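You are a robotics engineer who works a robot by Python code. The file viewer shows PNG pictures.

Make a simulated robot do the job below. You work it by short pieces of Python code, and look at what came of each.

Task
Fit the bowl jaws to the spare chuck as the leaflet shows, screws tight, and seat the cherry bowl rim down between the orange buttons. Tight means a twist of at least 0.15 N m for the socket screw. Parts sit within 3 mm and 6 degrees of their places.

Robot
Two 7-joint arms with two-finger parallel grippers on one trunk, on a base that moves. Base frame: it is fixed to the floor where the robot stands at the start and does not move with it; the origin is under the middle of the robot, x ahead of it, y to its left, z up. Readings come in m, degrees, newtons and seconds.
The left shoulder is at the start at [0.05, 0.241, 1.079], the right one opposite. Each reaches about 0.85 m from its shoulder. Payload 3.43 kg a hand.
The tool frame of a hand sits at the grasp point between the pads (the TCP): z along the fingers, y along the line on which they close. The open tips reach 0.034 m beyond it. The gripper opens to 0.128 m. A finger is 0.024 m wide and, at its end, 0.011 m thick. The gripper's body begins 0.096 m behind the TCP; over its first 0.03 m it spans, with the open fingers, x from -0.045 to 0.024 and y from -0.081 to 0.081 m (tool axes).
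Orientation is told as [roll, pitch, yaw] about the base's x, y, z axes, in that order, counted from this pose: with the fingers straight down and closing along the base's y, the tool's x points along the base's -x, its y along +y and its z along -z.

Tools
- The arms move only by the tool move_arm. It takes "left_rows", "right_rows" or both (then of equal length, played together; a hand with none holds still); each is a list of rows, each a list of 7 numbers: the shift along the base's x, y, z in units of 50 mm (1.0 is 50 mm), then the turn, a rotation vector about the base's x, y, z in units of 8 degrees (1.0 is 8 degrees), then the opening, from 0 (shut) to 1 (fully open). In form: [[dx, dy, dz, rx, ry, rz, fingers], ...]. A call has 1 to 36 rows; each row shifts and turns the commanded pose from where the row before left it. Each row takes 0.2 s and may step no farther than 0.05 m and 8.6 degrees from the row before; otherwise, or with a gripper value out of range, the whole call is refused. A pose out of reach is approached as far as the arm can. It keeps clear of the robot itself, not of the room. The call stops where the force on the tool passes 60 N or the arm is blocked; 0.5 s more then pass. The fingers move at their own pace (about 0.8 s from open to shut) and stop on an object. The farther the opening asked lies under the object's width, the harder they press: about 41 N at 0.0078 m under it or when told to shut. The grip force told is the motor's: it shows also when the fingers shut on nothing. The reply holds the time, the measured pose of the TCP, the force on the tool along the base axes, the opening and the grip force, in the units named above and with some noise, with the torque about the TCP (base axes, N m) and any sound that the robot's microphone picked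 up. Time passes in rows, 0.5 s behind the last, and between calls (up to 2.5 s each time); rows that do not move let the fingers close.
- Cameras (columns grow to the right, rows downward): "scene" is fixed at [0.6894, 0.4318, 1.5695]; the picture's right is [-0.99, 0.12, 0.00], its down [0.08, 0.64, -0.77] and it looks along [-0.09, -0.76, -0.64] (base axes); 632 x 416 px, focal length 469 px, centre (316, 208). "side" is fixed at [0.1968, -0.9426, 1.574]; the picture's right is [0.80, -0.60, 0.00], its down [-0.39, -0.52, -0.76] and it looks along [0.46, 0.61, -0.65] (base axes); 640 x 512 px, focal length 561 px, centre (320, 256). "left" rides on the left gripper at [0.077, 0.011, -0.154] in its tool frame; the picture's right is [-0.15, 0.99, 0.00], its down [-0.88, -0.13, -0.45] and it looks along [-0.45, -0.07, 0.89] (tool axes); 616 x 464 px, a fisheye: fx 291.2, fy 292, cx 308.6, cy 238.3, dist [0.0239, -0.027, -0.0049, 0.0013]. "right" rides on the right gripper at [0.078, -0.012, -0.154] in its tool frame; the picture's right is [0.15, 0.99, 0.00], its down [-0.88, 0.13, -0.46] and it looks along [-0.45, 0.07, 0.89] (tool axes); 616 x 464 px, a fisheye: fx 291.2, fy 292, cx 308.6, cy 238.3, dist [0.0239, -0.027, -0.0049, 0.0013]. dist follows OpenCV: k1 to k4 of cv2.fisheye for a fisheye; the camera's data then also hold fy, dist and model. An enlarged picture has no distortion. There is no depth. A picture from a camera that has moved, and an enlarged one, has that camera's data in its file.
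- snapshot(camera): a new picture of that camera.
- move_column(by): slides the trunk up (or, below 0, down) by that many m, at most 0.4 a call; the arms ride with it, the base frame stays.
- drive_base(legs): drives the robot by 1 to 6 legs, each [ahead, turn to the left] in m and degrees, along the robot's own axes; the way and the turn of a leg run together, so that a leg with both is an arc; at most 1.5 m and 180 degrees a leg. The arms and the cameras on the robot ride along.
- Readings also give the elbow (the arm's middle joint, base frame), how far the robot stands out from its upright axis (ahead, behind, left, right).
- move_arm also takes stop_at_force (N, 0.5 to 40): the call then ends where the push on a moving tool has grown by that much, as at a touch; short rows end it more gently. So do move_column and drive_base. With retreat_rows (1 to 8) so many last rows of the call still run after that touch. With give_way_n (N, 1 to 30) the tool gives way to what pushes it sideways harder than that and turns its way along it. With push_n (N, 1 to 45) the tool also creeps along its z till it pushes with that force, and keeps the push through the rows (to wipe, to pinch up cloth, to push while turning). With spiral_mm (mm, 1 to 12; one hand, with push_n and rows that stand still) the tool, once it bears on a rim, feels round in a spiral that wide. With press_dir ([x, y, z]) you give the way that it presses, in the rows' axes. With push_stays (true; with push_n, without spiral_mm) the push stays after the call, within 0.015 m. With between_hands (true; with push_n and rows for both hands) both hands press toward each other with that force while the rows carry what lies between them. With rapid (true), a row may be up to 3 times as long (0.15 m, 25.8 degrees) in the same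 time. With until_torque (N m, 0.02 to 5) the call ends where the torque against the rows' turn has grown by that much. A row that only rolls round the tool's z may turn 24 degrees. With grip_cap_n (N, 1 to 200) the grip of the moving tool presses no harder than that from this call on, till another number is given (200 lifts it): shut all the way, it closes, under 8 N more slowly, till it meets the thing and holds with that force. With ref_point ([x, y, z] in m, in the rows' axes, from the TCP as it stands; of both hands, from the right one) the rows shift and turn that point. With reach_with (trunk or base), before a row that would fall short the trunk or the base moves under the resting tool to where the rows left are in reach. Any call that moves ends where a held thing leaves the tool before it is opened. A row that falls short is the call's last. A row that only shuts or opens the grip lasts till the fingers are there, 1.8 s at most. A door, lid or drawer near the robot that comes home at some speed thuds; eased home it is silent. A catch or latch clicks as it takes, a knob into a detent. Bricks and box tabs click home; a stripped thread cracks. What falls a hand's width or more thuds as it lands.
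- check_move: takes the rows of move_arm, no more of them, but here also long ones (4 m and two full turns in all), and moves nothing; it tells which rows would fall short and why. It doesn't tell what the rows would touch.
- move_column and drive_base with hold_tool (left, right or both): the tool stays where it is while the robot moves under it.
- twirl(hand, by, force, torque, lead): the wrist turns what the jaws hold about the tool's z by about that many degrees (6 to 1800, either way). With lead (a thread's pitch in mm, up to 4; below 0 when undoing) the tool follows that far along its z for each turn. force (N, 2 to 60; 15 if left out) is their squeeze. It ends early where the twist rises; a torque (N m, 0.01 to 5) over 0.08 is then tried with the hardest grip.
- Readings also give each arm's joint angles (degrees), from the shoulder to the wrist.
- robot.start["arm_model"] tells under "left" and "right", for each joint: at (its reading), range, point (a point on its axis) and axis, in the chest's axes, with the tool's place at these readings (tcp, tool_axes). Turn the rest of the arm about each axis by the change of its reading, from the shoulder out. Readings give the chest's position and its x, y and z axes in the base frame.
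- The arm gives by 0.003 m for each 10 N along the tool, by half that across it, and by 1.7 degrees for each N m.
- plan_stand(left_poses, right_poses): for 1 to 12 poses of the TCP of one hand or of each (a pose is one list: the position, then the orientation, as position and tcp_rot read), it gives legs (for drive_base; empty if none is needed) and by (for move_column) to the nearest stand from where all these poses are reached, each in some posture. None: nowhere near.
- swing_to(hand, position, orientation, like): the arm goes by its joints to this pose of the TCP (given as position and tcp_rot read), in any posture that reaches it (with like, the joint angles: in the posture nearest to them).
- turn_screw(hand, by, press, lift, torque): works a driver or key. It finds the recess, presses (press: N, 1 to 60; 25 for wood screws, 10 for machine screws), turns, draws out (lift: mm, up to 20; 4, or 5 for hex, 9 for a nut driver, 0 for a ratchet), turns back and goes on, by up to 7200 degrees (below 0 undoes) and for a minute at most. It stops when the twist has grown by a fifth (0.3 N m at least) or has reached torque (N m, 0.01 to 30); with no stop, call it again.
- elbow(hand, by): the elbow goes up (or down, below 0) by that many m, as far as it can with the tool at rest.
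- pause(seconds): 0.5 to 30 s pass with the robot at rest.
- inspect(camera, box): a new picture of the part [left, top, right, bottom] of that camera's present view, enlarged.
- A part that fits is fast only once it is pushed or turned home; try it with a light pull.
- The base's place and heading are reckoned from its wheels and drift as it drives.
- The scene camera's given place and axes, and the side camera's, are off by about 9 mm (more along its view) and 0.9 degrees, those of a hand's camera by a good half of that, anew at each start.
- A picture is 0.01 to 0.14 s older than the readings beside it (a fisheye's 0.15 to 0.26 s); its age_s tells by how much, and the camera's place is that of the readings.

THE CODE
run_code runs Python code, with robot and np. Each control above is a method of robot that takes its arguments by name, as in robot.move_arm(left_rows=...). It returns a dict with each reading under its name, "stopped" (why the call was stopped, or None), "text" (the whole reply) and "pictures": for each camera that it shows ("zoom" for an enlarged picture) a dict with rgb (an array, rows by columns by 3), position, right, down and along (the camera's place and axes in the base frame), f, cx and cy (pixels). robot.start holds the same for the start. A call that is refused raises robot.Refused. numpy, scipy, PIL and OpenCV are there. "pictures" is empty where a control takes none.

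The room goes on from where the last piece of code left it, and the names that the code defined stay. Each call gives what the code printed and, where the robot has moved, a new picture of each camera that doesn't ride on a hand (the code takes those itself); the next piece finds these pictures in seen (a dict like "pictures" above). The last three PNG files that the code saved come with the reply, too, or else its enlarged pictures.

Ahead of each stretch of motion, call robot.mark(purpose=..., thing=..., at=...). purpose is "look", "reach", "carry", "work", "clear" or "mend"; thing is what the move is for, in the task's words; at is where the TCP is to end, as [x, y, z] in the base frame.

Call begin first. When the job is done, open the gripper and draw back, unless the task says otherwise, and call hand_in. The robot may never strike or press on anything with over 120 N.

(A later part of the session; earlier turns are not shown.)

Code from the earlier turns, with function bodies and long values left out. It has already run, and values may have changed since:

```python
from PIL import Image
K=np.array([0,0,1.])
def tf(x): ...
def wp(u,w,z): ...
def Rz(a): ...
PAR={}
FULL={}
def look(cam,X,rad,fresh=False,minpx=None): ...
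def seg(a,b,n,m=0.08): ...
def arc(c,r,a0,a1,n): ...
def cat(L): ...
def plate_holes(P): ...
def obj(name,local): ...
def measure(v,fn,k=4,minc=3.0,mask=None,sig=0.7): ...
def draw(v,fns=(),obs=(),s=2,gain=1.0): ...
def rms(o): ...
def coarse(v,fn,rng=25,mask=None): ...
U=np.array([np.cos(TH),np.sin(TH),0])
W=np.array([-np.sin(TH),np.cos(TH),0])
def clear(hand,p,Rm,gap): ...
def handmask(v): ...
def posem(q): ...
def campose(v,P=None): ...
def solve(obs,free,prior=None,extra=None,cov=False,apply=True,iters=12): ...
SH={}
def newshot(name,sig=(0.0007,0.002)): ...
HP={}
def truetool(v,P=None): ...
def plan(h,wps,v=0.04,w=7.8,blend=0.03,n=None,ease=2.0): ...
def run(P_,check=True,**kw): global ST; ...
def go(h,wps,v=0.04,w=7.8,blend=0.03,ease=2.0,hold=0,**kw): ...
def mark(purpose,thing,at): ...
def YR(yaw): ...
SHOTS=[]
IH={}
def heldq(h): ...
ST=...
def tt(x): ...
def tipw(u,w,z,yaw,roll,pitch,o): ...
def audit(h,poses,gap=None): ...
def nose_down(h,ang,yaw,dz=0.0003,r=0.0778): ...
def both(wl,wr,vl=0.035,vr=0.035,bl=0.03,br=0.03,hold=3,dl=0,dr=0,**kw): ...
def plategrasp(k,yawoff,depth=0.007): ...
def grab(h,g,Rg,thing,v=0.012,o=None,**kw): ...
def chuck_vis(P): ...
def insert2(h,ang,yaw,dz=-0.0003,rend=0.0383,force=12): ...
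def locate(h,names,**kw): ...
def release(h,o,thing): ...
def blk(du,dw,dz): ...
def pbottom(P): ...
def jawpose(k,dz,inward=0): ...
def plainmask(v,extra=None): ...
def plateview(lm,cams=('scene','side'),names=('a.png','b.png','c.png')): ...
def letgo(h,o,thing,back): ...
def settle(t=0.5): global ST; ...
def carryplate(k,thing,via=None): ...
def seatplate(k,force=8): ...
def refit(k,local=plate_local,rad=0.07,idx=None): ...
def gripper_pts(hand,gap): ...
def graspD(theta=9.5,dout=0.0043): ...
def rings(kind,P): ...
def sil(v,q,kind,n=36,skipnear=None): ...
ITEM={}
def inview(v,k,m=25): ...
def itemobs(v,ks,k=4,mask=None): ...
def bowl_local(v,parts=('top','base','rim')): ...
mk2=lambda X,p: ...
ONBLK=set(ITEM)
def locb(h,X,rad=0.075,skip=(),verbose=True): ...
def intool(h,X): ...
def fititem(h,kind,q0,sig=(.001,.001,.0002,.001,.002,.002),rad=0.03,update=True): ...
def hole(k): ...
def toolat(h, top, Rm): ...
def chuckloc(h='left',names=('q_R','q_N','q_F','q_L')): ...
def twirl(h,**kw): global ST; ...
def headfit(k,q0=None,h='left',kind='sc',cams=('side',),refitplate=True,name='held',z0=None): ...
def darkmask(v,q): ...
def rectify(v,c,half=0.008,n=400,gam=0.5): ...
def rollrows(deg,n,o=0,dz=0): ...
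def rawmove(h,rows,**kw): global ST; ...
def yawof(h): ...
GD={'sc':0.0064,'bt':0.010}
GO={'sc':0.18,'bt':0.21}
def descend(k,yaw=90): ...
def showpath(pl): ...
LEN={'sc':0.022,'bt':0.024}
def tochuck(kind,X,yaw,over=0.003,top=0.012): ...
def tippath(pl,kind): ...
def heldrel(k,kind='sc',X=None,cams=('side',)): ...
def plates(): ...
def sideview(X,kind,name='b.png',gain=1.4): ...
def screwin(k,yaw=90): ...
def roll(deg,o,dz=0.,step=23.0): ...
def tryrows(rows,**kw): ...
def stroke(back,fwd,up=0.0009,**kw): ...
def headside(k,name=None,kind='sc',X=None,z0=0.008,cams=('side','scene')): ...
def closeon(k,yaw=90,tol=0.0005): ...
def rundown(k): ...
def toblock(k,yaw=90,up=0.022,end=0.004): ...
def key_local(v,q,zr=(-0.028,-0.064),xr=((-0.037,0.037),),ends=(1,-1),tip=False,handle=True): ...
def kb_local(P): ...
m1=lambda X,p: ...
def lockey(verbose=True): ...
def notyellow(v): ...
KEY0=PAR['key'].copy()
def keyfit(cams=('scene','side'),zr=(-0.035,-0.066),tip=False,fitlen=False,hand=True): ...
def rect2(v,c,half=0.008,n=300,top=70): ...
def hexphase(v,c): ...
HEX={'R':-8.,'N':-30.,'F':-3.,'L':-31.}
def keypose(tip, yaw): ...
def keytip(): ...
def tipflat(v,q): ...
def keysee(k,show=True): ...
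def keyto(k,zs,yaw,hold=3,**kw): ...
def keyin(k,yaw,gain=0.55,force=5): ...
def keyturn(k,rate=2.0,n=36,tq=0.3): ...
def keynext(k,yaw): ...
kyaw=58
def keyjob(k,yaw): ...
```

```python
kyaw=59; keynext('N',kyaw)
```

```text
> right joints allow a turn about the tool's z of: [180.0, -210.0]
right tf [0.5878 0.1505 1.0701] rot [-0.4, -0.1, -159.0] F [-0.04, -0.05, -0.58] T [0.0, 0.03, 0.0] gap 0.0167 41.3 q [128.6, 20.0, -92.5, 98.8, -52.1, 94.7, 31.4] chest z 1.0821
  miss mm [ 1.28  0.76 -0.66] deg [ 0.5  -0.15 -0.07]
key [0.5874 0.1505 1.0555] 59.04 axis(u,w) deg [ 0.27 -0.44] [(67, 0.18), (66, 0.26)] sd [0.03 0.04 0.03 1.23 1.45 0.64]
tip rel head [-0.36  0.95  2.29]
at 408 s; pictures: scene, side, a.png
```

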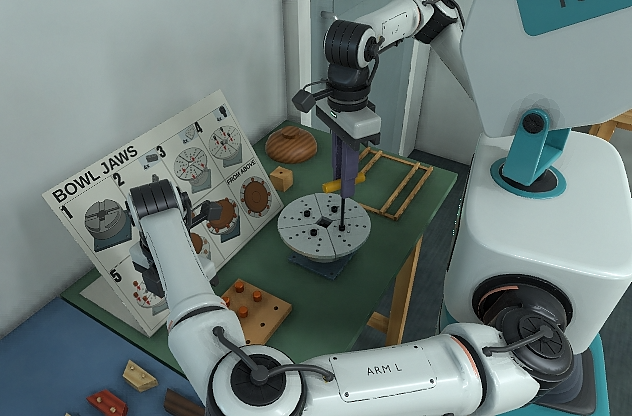

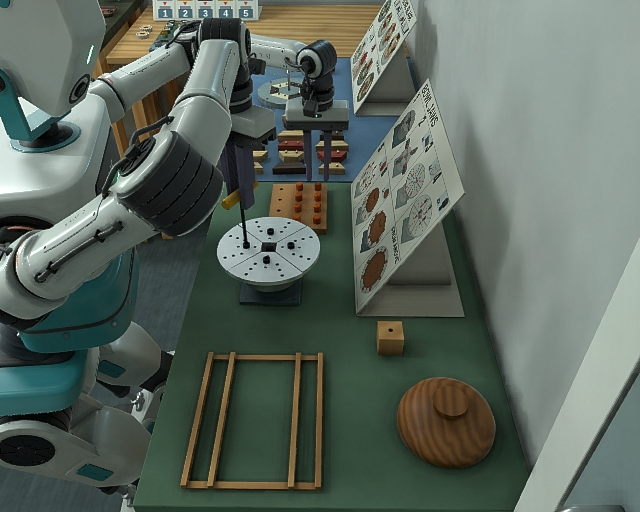

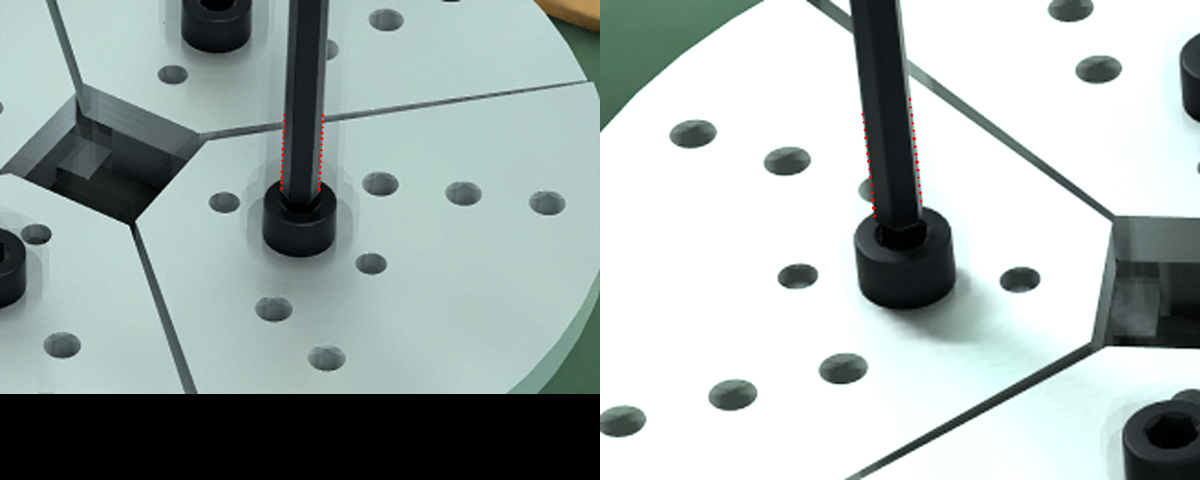

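```python
keyjob('N',kyaw)
```

```text
> right joints allow a turn about the tool's z of: [180.0, -210.0]
  > stopped in row 10 (right hand): the force on the tool changed by as much as was asked; the commanded pose now lies on the row's line, as far along as the tool got
right tf [0.5872 0.1506 1.0623] rot [0.3, -0.4, -159.0] F [0.2, -0.2, 0.3] T [-0.01, -0.01, -0.09] gap 0.0167 40.8 q [128.3, 19.7, -93.0, 99.7, -52.8, 94.2, 32.0] chest z 1.0821
key [0.587  0.1508 1.0487] 59.05 axis(u,w) deg [-0.14  0.18] [(66, 0.21), (68, 0.39)] sd [0.03 0.04 0.03 1.24 1.46 0.65]
tip rel head [-0.1   0.14 -4.56]
  > right joints allow a turn about the tool's z of: [160.0, -230.0]
  > stopped in row 12 (right hand): the torque grew by the amount asked; the commanded pose is now the measured one
right tf [0.5877 0.1507 1.0623] rot [0.2, -0.4, 179.4] F [-0.6, -0.6, -0.3] T [0.03, 0.0, 0.19] gap 0.0167 41.0 q [131.2, 19.4, -96.4, 99.5, -50.5, 92.0, 51.8] chest z 1.0821
turned 21.8 time 5.1 torque [0.03, 0.0, 0.19] stopped in row 12 (right hand): the torque grew by the amount asked; the commanded pose is now the measured one
key [0.5871 0.1507 1.0487] 37.36 axis(u,w) deg [-0.24  0.62] [(69, 0.62), (72, 0.43)] sd [0.03 0.04 0.03 1.47 1.94 0.77]
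tip rel head [ 0.19 -0.73 -4.56]
q_N scene (160, 0.12) (160, 0.47)
q_N side (154, 0.1) (154, 0.5)
q_N [-39.7526   0.4256  16.8342] 178.6648085589231 [0.0291 0.0311]
at 416 s; pictures: scene, side, a.png
```

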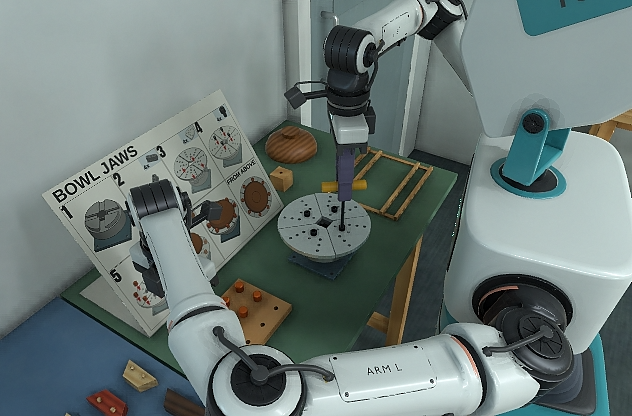

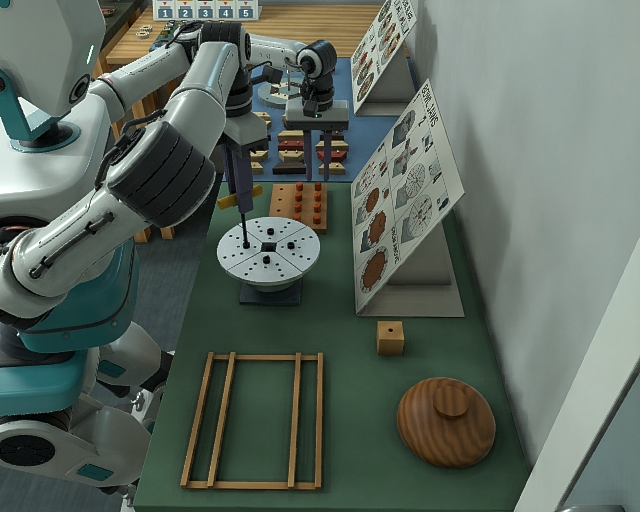

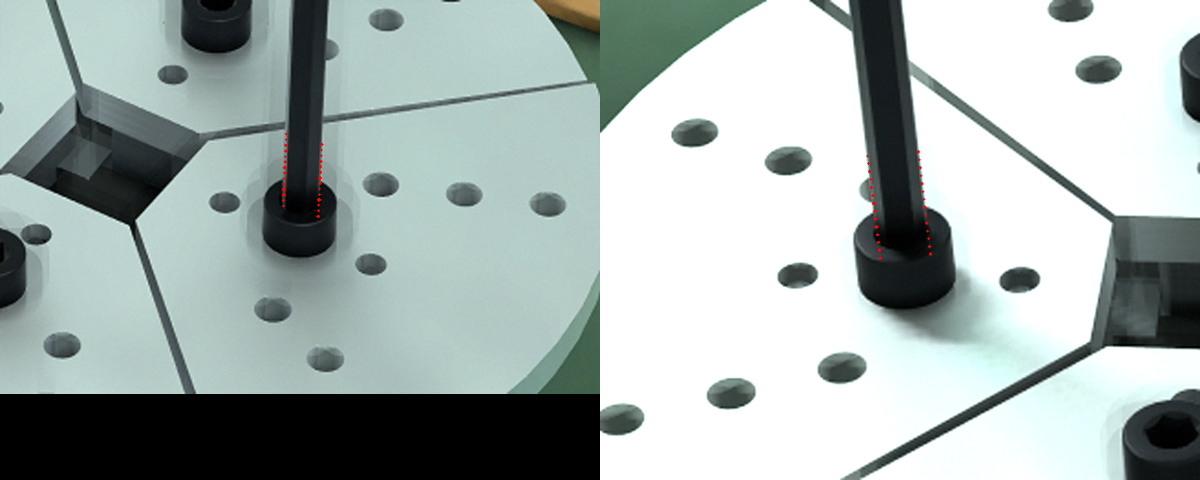

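```python
keyturn('N',rate=1.0,n=10,tq=0.17)
```

```text
> right joints allow a turn about the tool's z of: [150.0, -240.0]
  > stopped in row 8 (right hand): the torque grew by the amount asked; the commanded pose is now the measured one
right tf [0.5874 0.1501 1.0623] rot [0.1, 0.0, 172.9] F [-0.5, -0.3, 0.3] T [-0.01, -0.03, 0.29] gap 0.0167 41.1 q [132.1, 19.6, -97.4, 99.8, -49.9, 91.1, 57.8] chest z 1.0821
turned 6.5 time 3.4 torque [-0.01, -0.03, 0.29] stopped in row 8 (right hand): the torque grew by the amount asked; the commanded pose is now the measured one
at 419 s; pictures: scene, side
```

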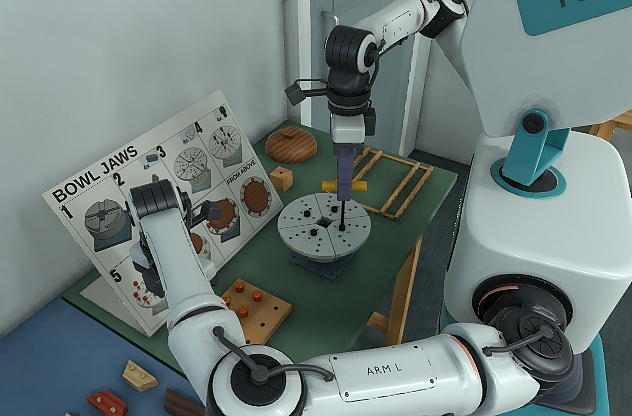

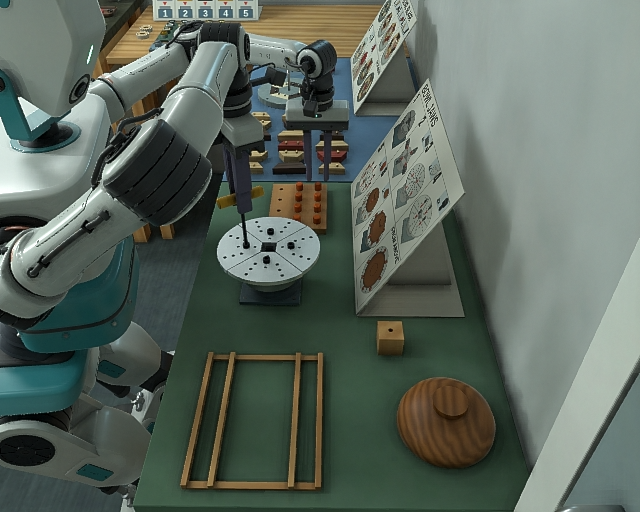

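```python
keysee('N',show=False)
def keynext(k,yaw,back=1.5):
    p0,Rm=HP['right']; R1=Rz(back)@Rm; hv=keypose(PAR['h_'+k][:3]+K*0.0025,yaw); zt=hv[0][2]+0.007
    d=hv[0]-p0; d[2]=0
    pl=[(p0+K*0.0003,R1,0),(p0+K*0.003,R1,0),(p0+K*0.008,R1,0)]
    save=HP['right']; HP['right']=pl[-1][:2]
    pl+=plan('right',[(np.r_[p0[:2],zt]+d*0.08,R1,0),(np.r_[hv[0][:2],zt]-d*0.08,hv[1],0),(hv[0],hv[1],0)],v=0.02,blend=0.008,ease=2)
    HP['right']=save
    mark('carry','hex key',hv[0]-K*0.007); run({'right':pl+[pl[-1]]*3}); keysee(k)
kyaw=81; keynext('R',kyaw,back=2.5)
```

```text
key [0.5868 0.1503 1.0487] 31.03 axis(u,w) deg [-0.25  0.12] [(72, 0.39), (72, 0.4)] sd [0.03 0.04 0.03 1.54 2.11 0.83]
tip rel head [-0.03 -0.19 -4.58]
  > right joints allow a turn about the tool's z of: [200.0, -180.0]
right tf [0.6281 0.1104 1.0705] rot [-0.1, -0.2, -137.1] F [-0.21, -0.02, -0.69] T [0.01, -0.01, -0.01] gap 0.0167 41.0 q [123.4, 26.3, -89.5, 97.6, -57.8, 100.8, 4.4] chest z 1.0832
  miss mm [0.63 1.07 1.16] deg [ 0.1   0.07 -0.19]
key [0.6277 0.1106 1.0562] 80.86 axis(u,w) deg [ 0.08 -0.15] [(57, 0.33), (64, 0.41)] sd [0.04 0.05 0.04 1.   1.26 0.62]
tip rel head [0.48 0.91 3.04]
at 422 s; pictures: scene, side, a.png
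```

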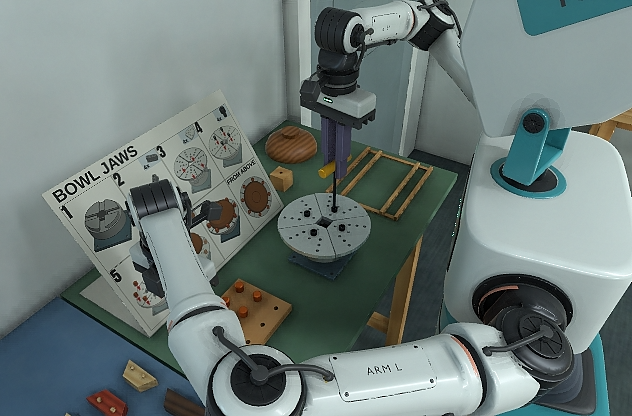

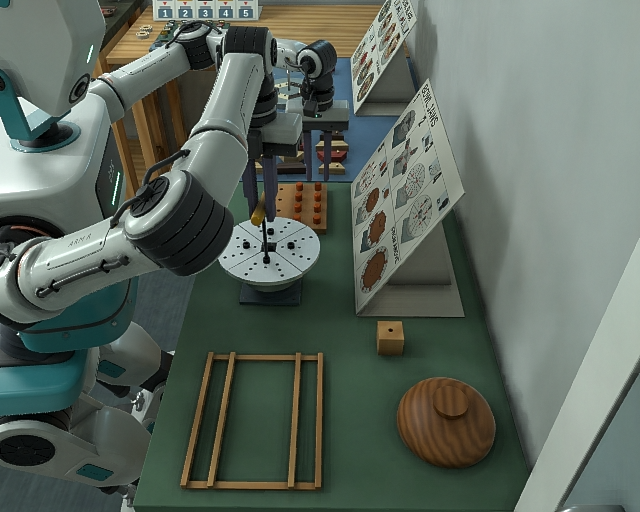

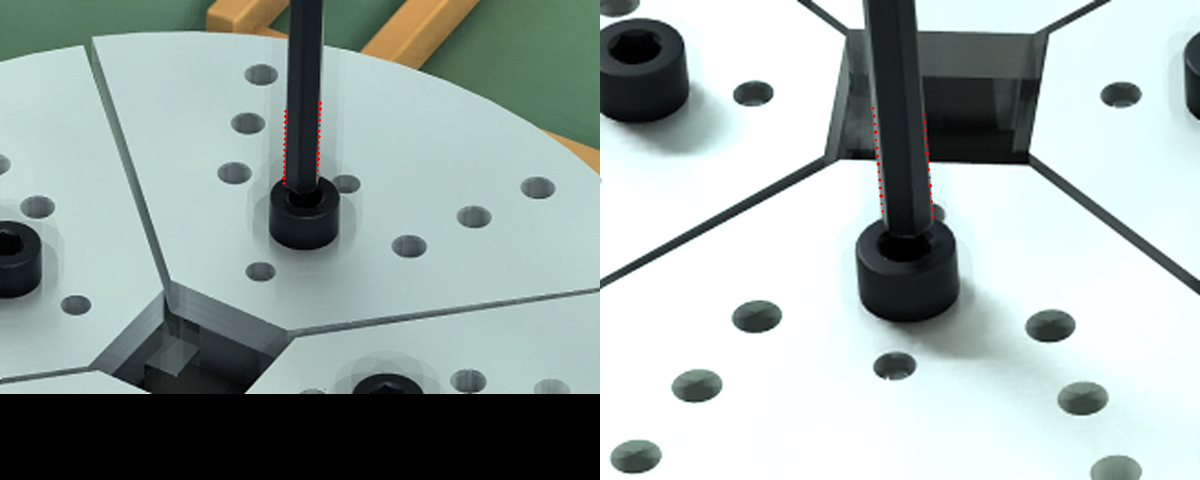

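```python
mark('work','socket screw',keypose(PAR['h_R'][:3]-K*0.0047,kyaw)[0])
keyin('R',kyaw,gain=0.7)
if keytip()[2]-PAR['h_R'][2]<-0.0035:
    keyturn('R',rate=13/7,n=7,tq=0.33); keysee('R',show=False)
```

```text
> right joints allow a turn about the tool's z of: [200.0, -180.0]
  > stopped in row 11 (right hand): the force on the tool changed by as much as was asked; the commanded pose now lies on the row's line, as far along as the tool got
right tf [0.6262 0.1101 1.0618] rot [0.0, -0.2, -137.1] F [0.6, -0.7, -0.4] T [0.02, -0.03, 0.01] gap 0.0167 41.5 q [122.7, 26.7, -89.7, 98.8, -58.4, 100.0, 4.9] chest z 1.0832
key [0.6271 0.11   1.0486] 80.8 axis(u,w) deg [-0.01 -0.09] [(57, 0.27), (64, 0.37)] sd [0.04 0.05 0.04 1.01 1.29 0.62]
tip rel head [ 0.06  0.26 -4.61]
  > right joints allow a turn about the tool's z of: [190.0, -190.0]
right tf [0.6259 0.1104 1.0619] rot [0.0, -0.3, -149.8] F [-0.6, -0.4, 0.7] T [-0.02, 0.02, 0.28] gap 0.0167 40.8 q [124.1, 26.6, -91.4, 98.8, -57.5, 99.0, 17.1] chest z 1.0832
turned 12.8 time 3.1 torque [-0.02, 0.02, 0.28] None
key [0.6268 0.1103 1.0485] 68.18 axis(u,w) deg [-0.13  0.24] [(61, 0.26), (63, 0.21)] sd [0.03 0.04 0.04 1.2  1.27 0.66]
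tip rel head [ 0.01 -0.11 -4.63]
at 428 s; pictures: scene, side, a.png
```

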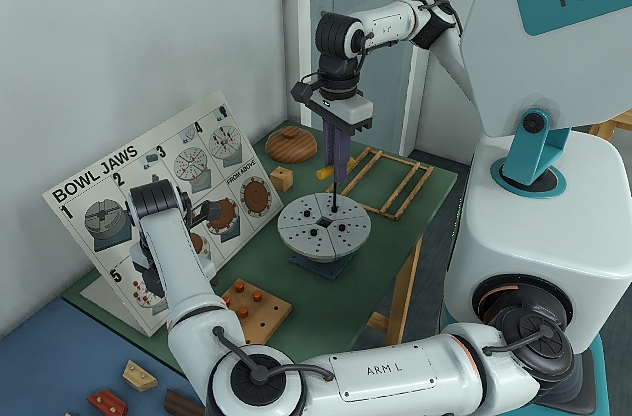

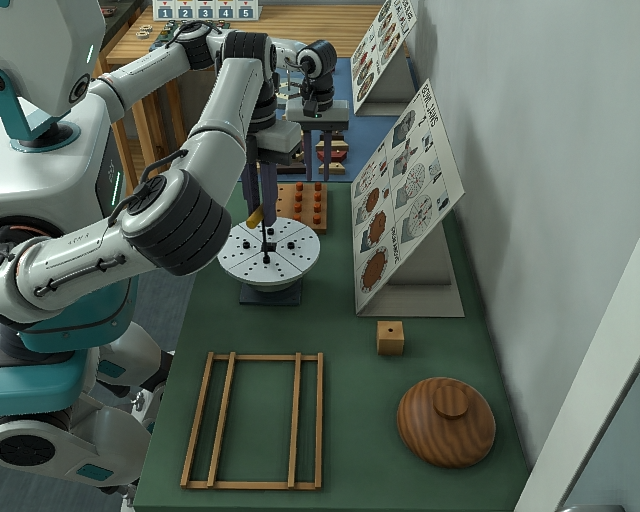

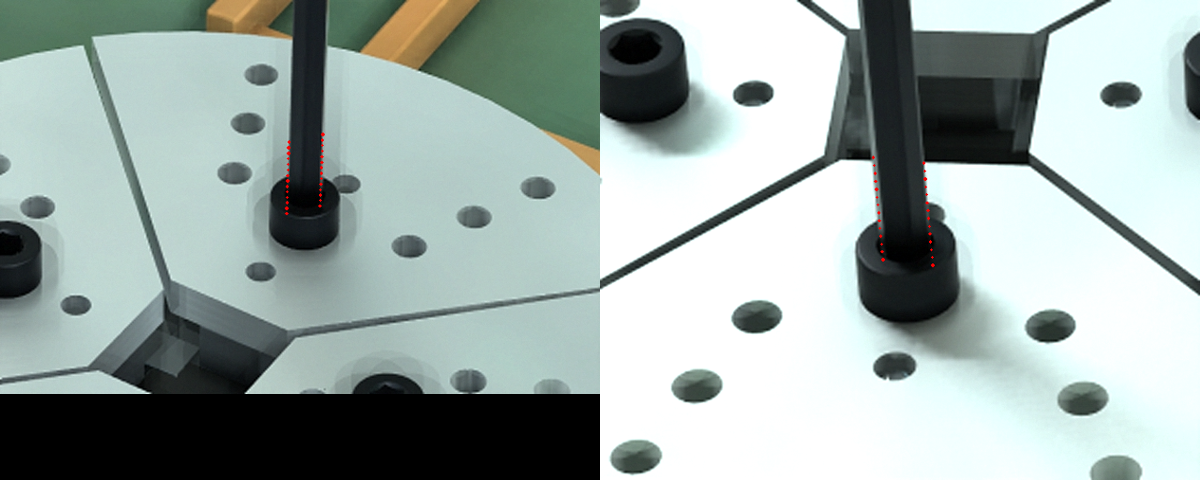

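```python
PAR['kh']=np.r_[PAR['kb'][:3],0,0,0]
p0,Rm=HP['right']; R1=Rz(2.5)@Rm; hv=keypose(PAR['kb'][:3]+K*0.003,90)
pl=[(p0+K*0.0003,R1,0),(p0+K*0.003,R1,0),(p0+K*0.008,R1,0)]
save=HP['right']; HP['right']=pl[-1][:2]
pl+=plan('right',[(p0+K*0.02+(U*0.9-W*0.45)*0.008,R1,0),(wp(0.73,0.056,p0[2]+0.016),Rz(14)@R1,0),(hv[0]+K*0.022,hv[1],0),(hv[0],hv[1],0)],v=0.032,blend=[0.01,0.04,0.02],ease=2.5)
HP['right']=save
for p,R_,o in pl: t=p+R_@IH['right'][0]-K*0.104; print(np.round(tf(t),3),'r %.3f'%np.linalg.norm(t[:2]-PAR['chuck'][:2]),[(k,round(d*1000)) for k,d in clear('right',p,R_,0.017) if k[1]!='key'][:1])
mark('carry','hex key',keypose(PAR['kb'][:3]-K*0.034,90)[0]); run({'right':pl+[pl[-1]]*4}); keysee('kh')
```

```text
[0.627 0.11  0.945] r 0.040 [(('tip', 'leaf'), 203)]
[0.627 0.11  0.948] r 0.040 [(('tip', 'leaf'), 204)]
[0.627 0.11  0.953] r 0.040 [(('tip', 'leaf'), 206)]
[0.631 0.108 0.96 ] r 0.042 [(('tip', 'leaf'), 206)]
[0.648 0.099 0.964] r 0.055 [(('tip', 'leaf'), 194)]
[0.675 0.085 0.963] r 0.081 [(('tip', 'leaf'), 170)]
[0.702 0.071 0.962] r 0.109 [(('tip', 'leaf'), 147)]
[0.729 0.057 0.957] r 0.138 [(('tip', 'leaf'), 122)]
[0.755 0.043 0.95 ] r 0.167 [(('tip', 'leaf'), 97)]
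[0.78  0.03  0.939] r 0.195 [(('tip', 'leaf'), 74)]
[0.805 0.017 0.928] r 0.222 [(('tip', 'leaf'), 57)]
[0.83  0.004 0.916] r 0.250 [(('tip', 'leaf'), 53)]
[0.837 0.    0.899] r 0.258 [(('body', 'leaf'), 49)]
[0.837 0.    0.892] r 0.258 [(('body', 'leaf'), 47)]
  > right joints allow a turn about the tool's z of: [220.0, -120.0]
right tf [ 0.8372 -0.0021  1.0101] rot [-0.3, -0.1, -128.4] F [-0.16, 0.22, -0.71] T [0.01, -0.01, 0.04] gap 0.0167 40.6 q [111.8, 28.8, -98.7, 61.4, -74.0, 101.1, -46.1] chest z 1.0833
  miss mm [-0.2  -0.65 -0.78] deg [ 0.39  0.03 -0.56]
key [ 0.837  -0.0003  0.9956] 89.49 axis(u,w) deg [ 0.16 -0.23] [(58, 0.27), (66, 0.38)] sd [0.04 0.04 0.05 1.1  0.76 0.74]
tip rel head [-0.41  0.04  2.44]
at 432 s; pictures: scene, side, a.png
```

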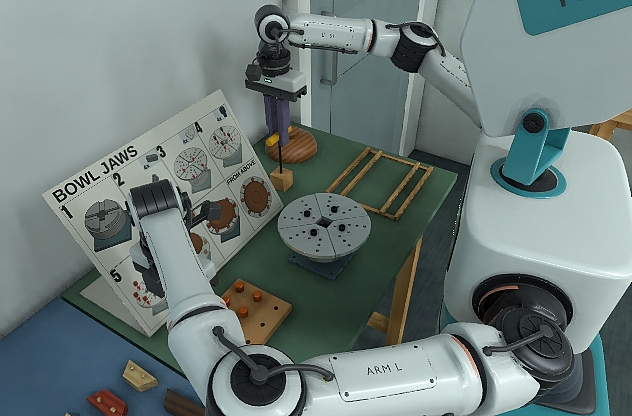

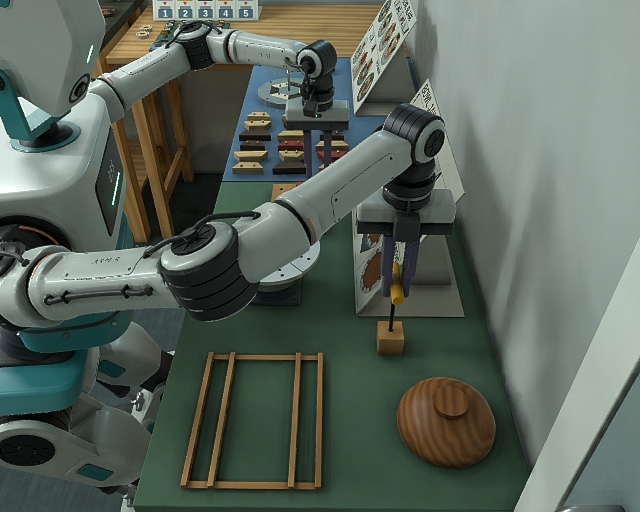

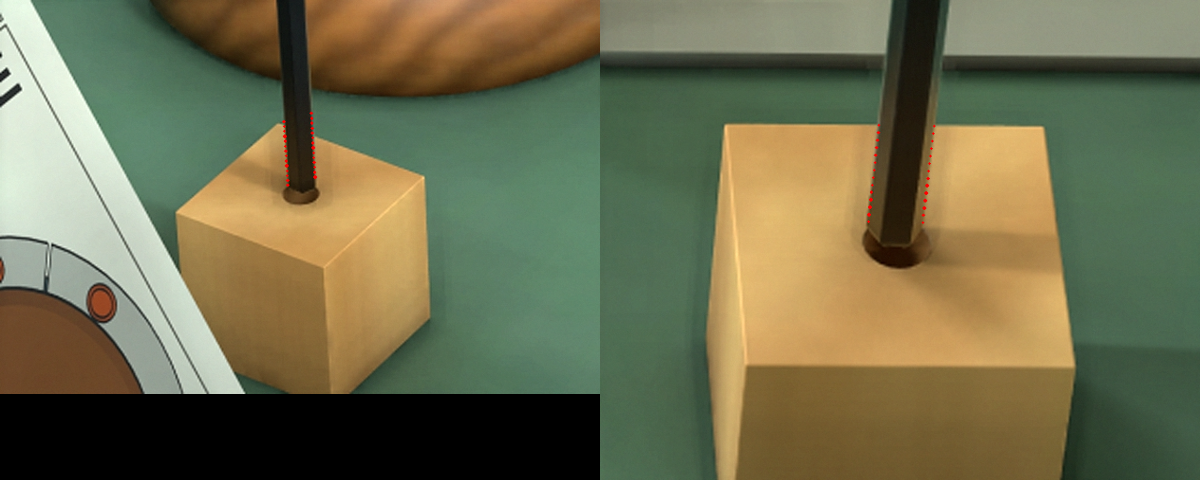

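```python
p0,Rm=HP['right']; dz=np.cumsum([0.001,0.0015,0.002,0.004,0.005,0.005,0.005,0.005,0.004,0.0025,0.0015,0.001])
poses=[(p0-K*z+U*0.0002,Rm,0) for z in dz]
run({'right':poses+[poses[-1]]},stop_at_force=4)
PAR['key']=heldq('right'); vv=keyfit(); print(tf(PAR['key'][:3]-KEY0[:3])*1000)
```

```text
> right joints allow a turn about the tool's z of: [220.0, -120.0]
right tf [ 0.8365 -0.0002  0.9731] rot [-0.3, -0.1, -128.4] F [0.7, -0.4, 1.6] T [-0.02, 0.0, 0.04] gap 0.0167 40.4 q [109.1, 30.3, -100.5, 65.0, -74.7, 96.5, -44.7] chest z 1.0842
  miss mm [0.84 0.46 1.91] deg [ 0.05  0.11 -0.04]
key [0.8378 0.0008 0.9592] 89.42 axis(u,w) deg [ 0.17 -0.3 ] [(61, 0.23), (64, 0.28)] sd [0.04 0.04 0.05 1.05 0.94 0.9 ]
[ 0.5644  0.7552 -0.1068]
at 435 s; pictures: scene, side, 1547_zoom.png, 1549_zoom.png
```

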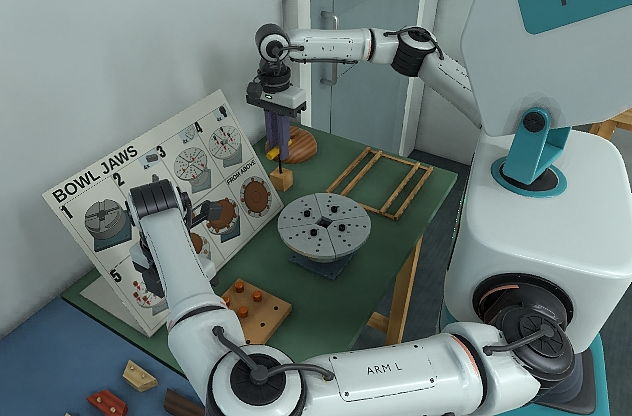

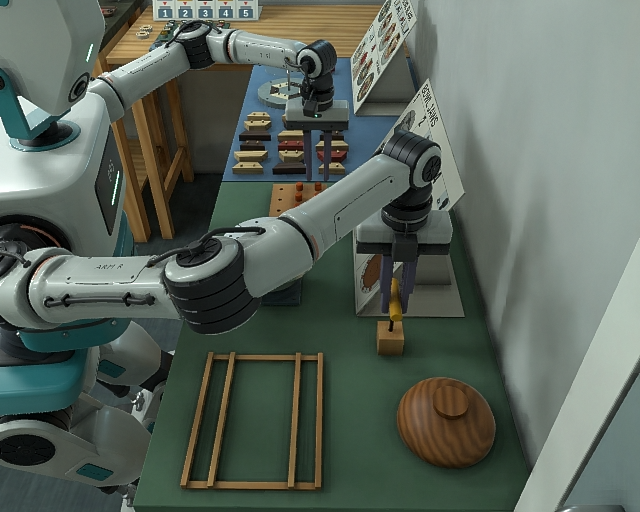

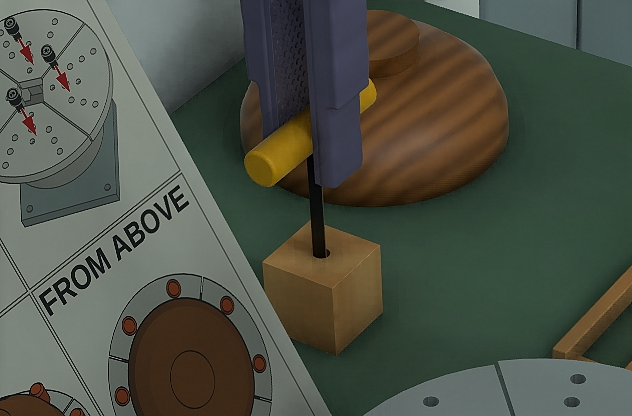

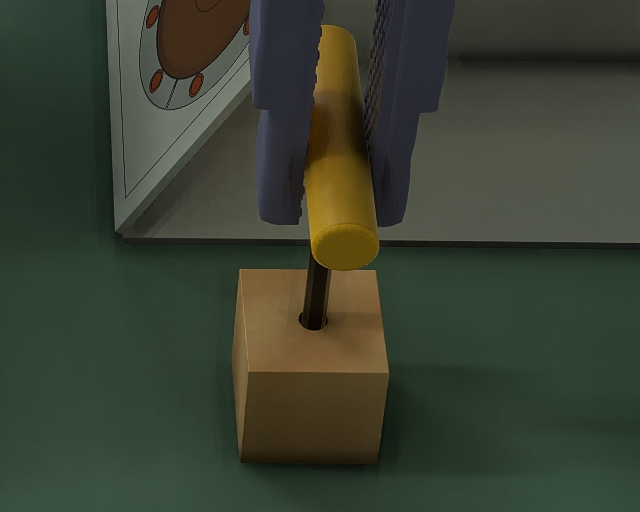

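```python
letgo('right',0.3,'hex key',K*0.0015)
p0,Rm=HP['right']; hb=PAR['bowl'][:3]+K*(0.034+0.018)
wps=[(p0+K*0.035-W*0.03,YR(-90),0.3),(wp(0.86,-0.10,1.0),YR(-90),0.45),(hb+K*0.012,YR(-90),0.53),(hb,YR(-90),0.53)]
pl=plan('right',wps,v=0.035,blend=[0.02,0.04,0.012],ease=2.5); audit('right',pl)
mark('clear','hex key',hb); run({'right':pl+[pl[-1]]*2})
vv=keyfit(); print('key moved',tf(PAR['key'][:3]-KEY0[:3])*1000)
for k in 'RNFL': refit('q_'+k,idx=[0,1,3]); headside(k)
```

```text
> right joints allow a turn about the tool's z of: [220.0, -120.0]
right tf [ 0.8365 -0.0002  0.973 ] rot [-0.3, -0.1, -128.4] F [-0.5, -0.1, -0.2] T [0.01, -0.01, -0.02] gap 0.0385 0.1 q [109.1, 30.3, -100.5, 65.0, -74.7, 96.5, -44.7] chest z 1.0841
  miss mm [-0.04 -0.15 -1.6 ] deg [ 0.    0.01 -0.  ]
0 [ 0.838 -0.005  0.945] reach 0.537 [(('tip', 'key'), -5), (('fing', 'key'), 17)]
1 [ 0.838 -0.018  0.96 ] reach 0.538 [(('tip', 'key'), -6), (('fing', 'key'), 29)]
2 [ 0.843 -0.044  0.972] reach 0.541 [(('tip', 'key'), 3), (('fing', 'key'), 39)]
3 [ 0.851 -0.071  0.969] reach 0.546 [(('tip', 'key'), 12), (('fing', 'key'), 39)]
4 [ 0.863 -0.097  0.964] reach 0.555 [(('tip', 'key'), 36), (('fing', 'key'), 49)]
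5 [ 0.879 -0.12   0.955] reach 0.568 [(('tip', 'bowl'), 44), (('tip', 'key'), 58)]
6 [ 0.898 -0.139  0.944] reach 0.584 [(('tip', 'bowl'), 32), (('body', 'wall'), 51)]
7 [ 0.908 -0.15   0.933] reach 0.592 [(('tip', 'bowl'), 22), (('body', 'wall'), 41)]
8 [ 0.908 -0.15   0.926] reach 0.591 [(('tip', 'bowl'), 15), (('body', 'wall'), 41)]
  > right joints allow a turn about the tool's z of: [250.0, -90.0]
right tf [ 0.9067 -0.1512  0.9617] rot [-0.2, 0.0, -127.4] F [-0.23, -0.22, -0.2] T [0.0, 0.06, -0.01] gap 0.0675 0.1 q [105.0, 32.2, -101.2, 36.3, -80.0, 98.4, -76.1] chest z 1.0841
  miss mm [-0.24  0.14  1.25] deg [0.11 0.16 0.25]
key [0.8375 0.001  0.9593] 89.41 axis(u,w) deg [-0.02 -0.19] [(86, 0.2), (55, 0.28)] sd [0.04 0.04 0.05 1.31 0.95 0.97]
key moved [0.2144 0.9638 0.0247]
q_R scene (159, 0.11) (159, 0.54)
q_R side (62, 0.67) (62, 0.79)
q_R [ -0.0944 -39.9591  16.8118] -92.26907079849732 [ 0.0759 -0.0749]
h_R rel hole [-0.01 -0.02  7.73] [(32, 0.39), (37, 0.32)]
q_N scene (162, 0.13) (162, 0.28)
q_N side (140, 0.14) (140, 0.41)
q_N [-39.7111   0.3416  16.8342] 178.80695615233122 [0.0291 0.0311]
h_N rel hole [-0.18 -0.24  7.75] [(37, 0.37), (37, 0.19)]
q_F scene (160, 0.11) (160, 0.2)
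q_F side (140, 0.09) (140, 0.27)
q_F [39.7223 -0.283  16.766 ] -1.956688140421948 [0.0497 0.0291]
h_F rel hole [0.28 0.05 7.76] [(37, 0.34), (37, 0.17)]
q_L scene (160, 0.12) (160, 0.14)
q_L side (157, 0.11) (157, 0.14)
q_L [ 0.2761 39.6925 16.7992] 88.01697612151614 [0.0304 0.0263]
h_L rel hole [-0.06  0.29  7.79] [(35, 0.45), (37, 0.32)]
at 438 s; pictures: scene, side, 1587_zoom.png, 1589_zoom.png, 1591_zoom.png
```

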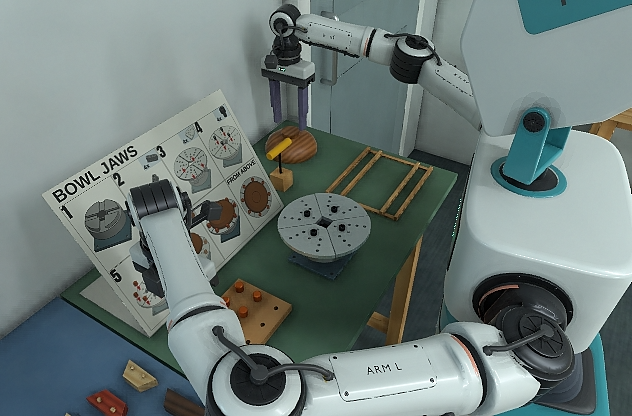

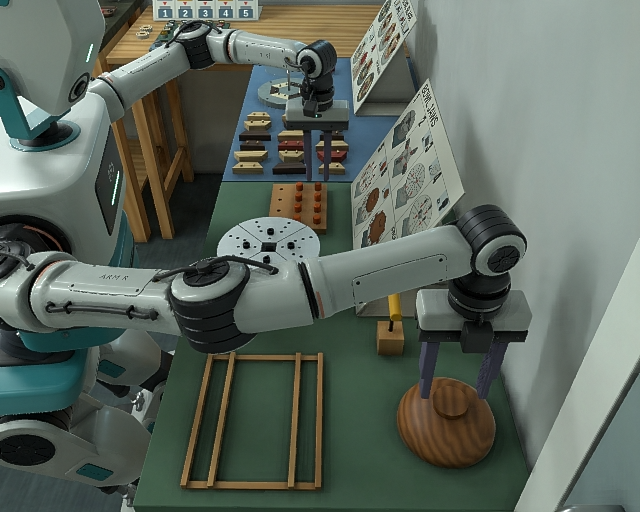

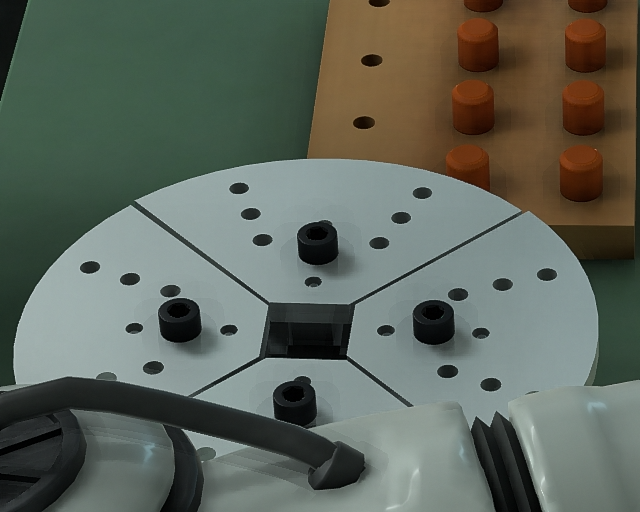

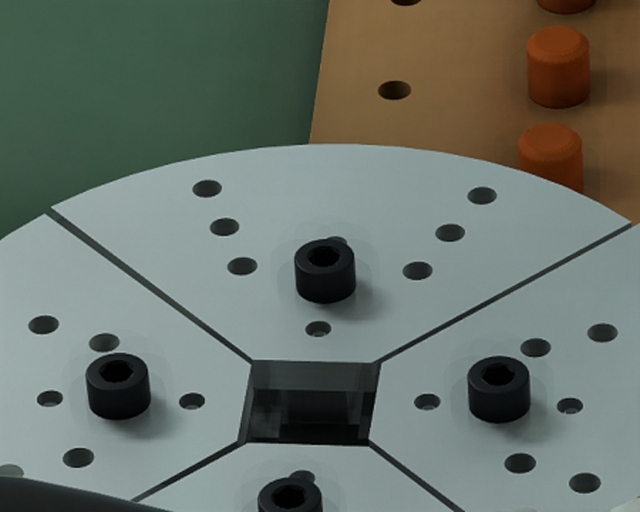

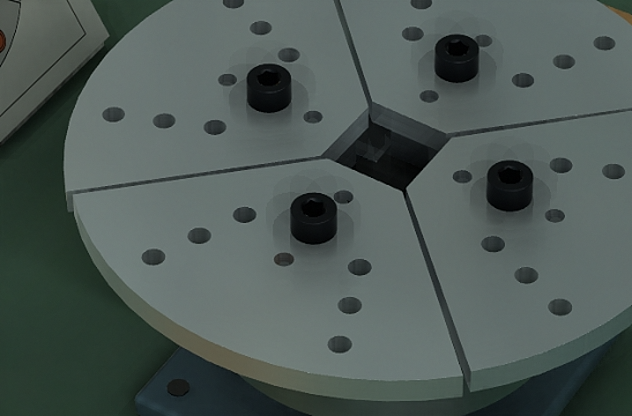

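```python
PAR['holes']=np.array([0.0041,0.0032]); POS0={k:PAR[k][:3].copy() for k in ITEM}
def locb(h,X,rad=0.075,skip=(),verbose=True):
    v=look(h,X,rad); nm=newshot('shot%d'%len(SHOTS),(0.001,0.003)); v['extra']=nm; hm=handmask(v)
    ks=[k for k in sorted(ONBLK) if k not in skip and inview(v,k)]; em=[k for k in ITEM if k not in ONBLK and k not in skip and k!=INHAND[0]]
    def edges(P):
        a,b=P['blockd']; return cat([seg([-a,b,0],[a,b,0],16),seg([-a,-b,0],[a,-b,0],16),seg([a,-b,0],[a,b,0],16),seg([-a,-b,0],[-a,b,0],16)])
    holes=lambda P: cat([arc(np.r_[POS0[k][:2],P['block'][2]],P['holes'][int(ITEM[k]=='bt')],0,360,14) for k in em])
    fs=[obj(k,sil(v,PAR[k],ITEM[k])) for k in ks]+[holes]; sh=coarse(v,lambda P:cat([f(P) for f in fs]),12,hm)
    pos,Rm=campose(v); dep=(X-pos)@Rm[:,2]; PAR[nm][:3]=-Rm[:,:2]@sh*dep/v['f']
    for kk in(4,3,2):
        obs=itemobs(v,ks,kk,hm)+[dict(measure(v,holes,kk,minc=5,mask=hm),name='holes')]
        if kk<4: obs.append(dict(measure(v,obj('block',edges),kk,minc=4,mask=hm),name='block'))
        for o in obs: o['s']=0.7
        P,D=solve(obs,{nm:None,'holes':None},{nm:(np.zeros(6),SH[nm]),'holes':(PAR['holes'].copy(),np.array([2e-4,2e-4]))},cov=True)
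    SHOTS.append(dict(h=h,name=nm,obs=obs,vs={'b':v},st=ST)); FULL[h]['extra']=nm; HP[h]=truetool(v)
    if verbose: print(nm,'corr',np.round(PAR[nm]*1000,1),'sd',np.round(D[nm][:3]*1000,2),{o['name']:rms(o) for o in obs if len(o['idx'])})
    return v
INHAND=[None]
def closeon(k,yaw=90,tol=0.0005):
    kind=ITEM[k]; o=GO[kind]; g=PAR[k][:3]+K*(0.034-GD[kind]); c=PAR[k][:3]*0.6+blk(0,0,0.01)*0.4
    p,Rm=HP['left']; e=intool('left',PAR[k][:3]); ez=e[2]-(0.034-GD[kind])
    if abs(e[0])<tol and abs(e[1])<0.001 and abs(ez)<0.0015: run({'left':[(p,Rm,0)]},check=False)
    else:
        g=p+0.7*(g-p); run({'left':[(g,Rm,o),(g,Rm,0)]},check=False)
    ONBLK.discard(k); INHAND[0]=k; locb('left',c,verbose=False); v,o=fititem('left',kind,PAR[k]); return v,o
k='bt13'; c=PAR[k][:3]*0.6+blk(0,0,0.01)*0.4
v=locb('left',c); print(intool('left',PAR[k][:3])*1000)
g=PAR[k][:3]+K*(0.034-GD['bt']); mark('reach','orange button',g)
go('left',[(g+K*0.012,YR(90),0.21),(g,YR(90),0.21)],v=0.012,blend=0.005,ease=2,hold=2)
v=locb('left',c); print(intool('left',PAR[k][:3])*1000,PAR['holes'])
v,o=closeon(k,tol=0.0015); draw(v,[obj('held',sil(v,PAR['held'],'bt'))],[o],gain=1.5,s=1.3).save('a.png')
```

```text
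shot82 corr [-0.5 -0.8 -0.3  3.3 -2.3 -0.7] sd [0.23 0.25 0.1 ] {'bt01': (38, 0.41), 'bt02': (38, 0.25), 'bt03': (44, 0.12), 'bt11': (38, 0.41), 'bt12': (38, 0.22), 'bt13': (46, 0.14), 'holes': (42, 0.29), 'block': (34, 0.31)}
[-0.4695 -0.4198 47.6418]
  > left joints allow a turn about the tool's z of: [110.0, -230.0]
left tf [0.7096 0.452  0.9066] rot [0.3, 0.2, 52.7] F [0.19, 0.09, -0.13] T [0.02, -0.01, -0.03] gap 0.0265 0.1 q [101.9, 40.5, -97.5, 83.7, -80.8, 91.4, -57.5] chest z 1.0841
  miss mm [-0.45 -0.47  0.  ] deg [0.01 0.32 0.28]
shot83 corr [ 0.3 -0.3 -0.4  2.7 -3.  -0.8] sd [0.2  0.22 0.1 ] {'bt01': (38, 0.41), 'bt02': (46, 0.2), 'bt03': (44, 0.09), 'bt11': (38, 0.35), 'bt12': (38, 0.17), 'bt13': (35, 0.15), 'holes': (42, 0.27), 'block': (34, 0.26)}
[ 0.1301  0.08   23.9272] [0.0042 0.0032]
  > left joints allow a turn about the tool's z of: [110.0, -230.0]
left tf [0.7096 0.452  0.9065] rot [0.1, 0.2, 52.1] F [0.43, -0.24, -0.08] T [0.02, 0.0, 0.01] gap 0.0144 40.9 q [101.8, 40.5, -97.4, 83.7, -80.9, 91.4, -58.0] chest z 1.0841
  miss mm [ 0.07 -1.18  0.41] deg [-0.16  0.13 -0.55]
held (37, 0.43) move [-0.   -0.01 -0.04] in tool [ 0.14  0.03 23.78]
at 440 s; pictures: scene, side, a.png
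```

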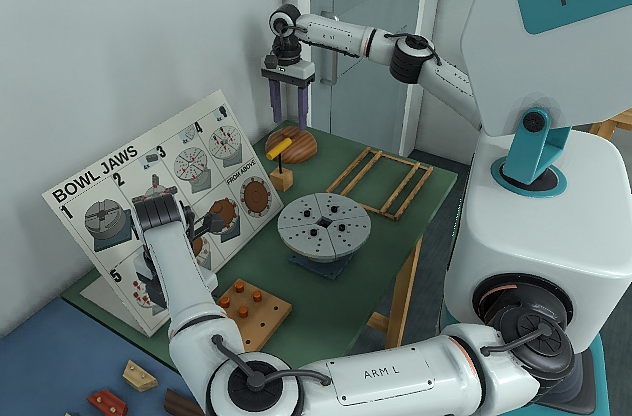

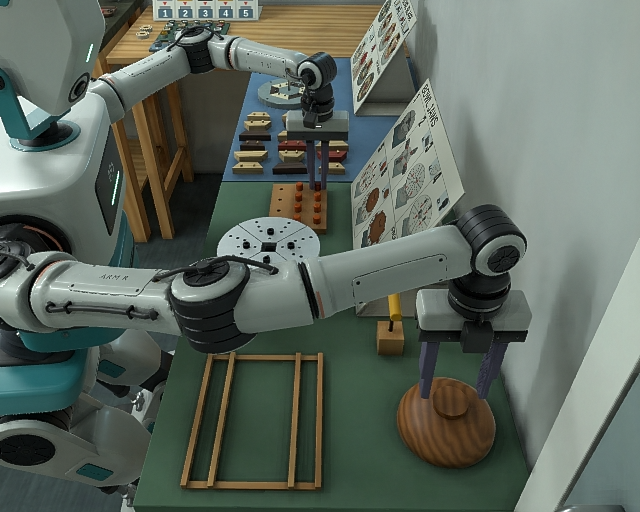

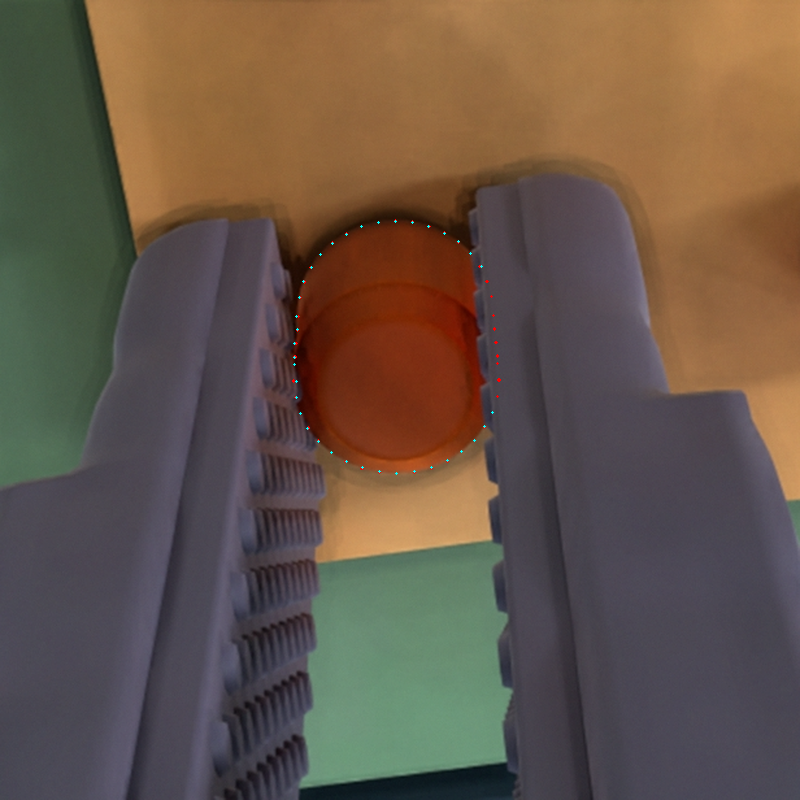

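```python
def bhole(k,s):
    t,Q=posem(PAR['q_'+k]); H=plate_holes(PAR); return t+Q@np.array(H[5 if s>0 else 8][0])
for k in 'RNFL':
    for s in(1,-1): d=tf(bhole(k,s)-PAR['chuck'][:3])*1000; print(k,s,np.round(d,1),round(np.hypot(d[0],d[1]),2))
LEN['bt']=0.030
pl=tochuck('bt',bhole('F',1),90,over=0.002,top=0.008); tippath(pl,'bt')
mark('carry','orange button',toolat('left',bhole('F',1)+K*0.016,YR(90))[0])
run({'left':pl+[pl[-1]]*4})
heldrel('F','bt',X=lambda:bhole('F',1)); 
PAR['held']=heldq('left'); v2=look('side',bhole('F',1)+K*0.012,0.015,fresh=True,minpx=20); draw(v2,[obj('held',sil(v2,PAR['held'],'bt'))],gain=1.3,s=1.8).save('b.png')
z=robot.inspect(camera='scene',box=[120,235,215,320])['pictures']['zoom']; Image.fromarray(z['rgb']).resize((1264,int(1264*z['rgb'].shape[0]/z['rgb'].shape[1])),Image.LANCZOS).save('c.png')
```

```text
R 1 [ 29.2 -75.1  16.8] 80.52
R -1 [-32.  -72.6  16.7] 79.38
N 1 [-74.3 -29.6  16.9] 79.92
N -1 [-73.   31.7  16.9] 79.55
F 1 [74.7 29.2 16.7] 80.15
F -1 [ 72.6 -32.   16.7] 79.33
L 1 [-29.1  74.6  16.8] 80.13
L -1 [32.  72.5 16.8] 79.29
[0.709 0.453 0.861] r 0.314 over plate -81 over block -4
[0.709 0.452 0.884] r 0.313 over plate -58 over block 18
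[0.709 0.428 0.905] r 0.289 over plate -37 over block 40
[0.708 0.396 0.915] r 0.258 over plate -26 over block 50
[0.707 0.364 0.926] r 0.228 over plate -15 over block 61
[0.706 0.332 0.936] r 0.198 over plate -5 over block 71
[0.705 0.3   0.947] r 0.169 over plate 5 over block 81
[0.704 0.267 0.953] r 0.140 over plate 12 over block 88
[0.703 0.234 0.955] r 0.113 over plate 14 over block 90
[0.702 0.2   0.955] r 0.091 over plate 14 over block 90
[0.702 0.18  0.951] r 0.080 over plate 10 over block 86
[0.702 0.179 0.943] r 0.080 over plate 2 over block 78
  > left joints allow a turn about the tool's z of: [140.0, -230.0]
left tf [0.7025 0.176  0.9999] rot [-0.1, 0.5, 52.7] F [0.22, 0.07, -0.2] T [0.0, -0.03, -0.01] gap 0.0144 40.5 q [110.3, 3.4, -90.5, 70.4, -70.8, 96.8, -32.0] chest z 1.0825
  miss mm [-0.07 -3.26  1.63] deg [-0.52  0.21  0.23]
[('left', 'q_R', (162, 0.17)), ('left', 'q_N', (159, 0.15)), ('left', 'q_F', (143, 0.16)), ('left', 'q_L', (150, 0.1)), ('side', 'q_N', (136, 0.13)), ('side', 'q_F', (134, 0.1)), ('side', 'q_L', (150, 0.09))]
{'R': [-0.07, -39.99, -2.29], 'N': [-39.68, 0.31, -1.16], 'F': [39.72, -0.32, -1.98], 'L': [0.27, 39.67, -1.97]}
tool tilt/yaw [-0.1587  0.4456 90.3409]
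head rel hole [ 0.92 -1.34 33.38] tip [ 1.12 -1.58  3.38]
at 444 s; pictures: scene, side, b.png, c.png
```

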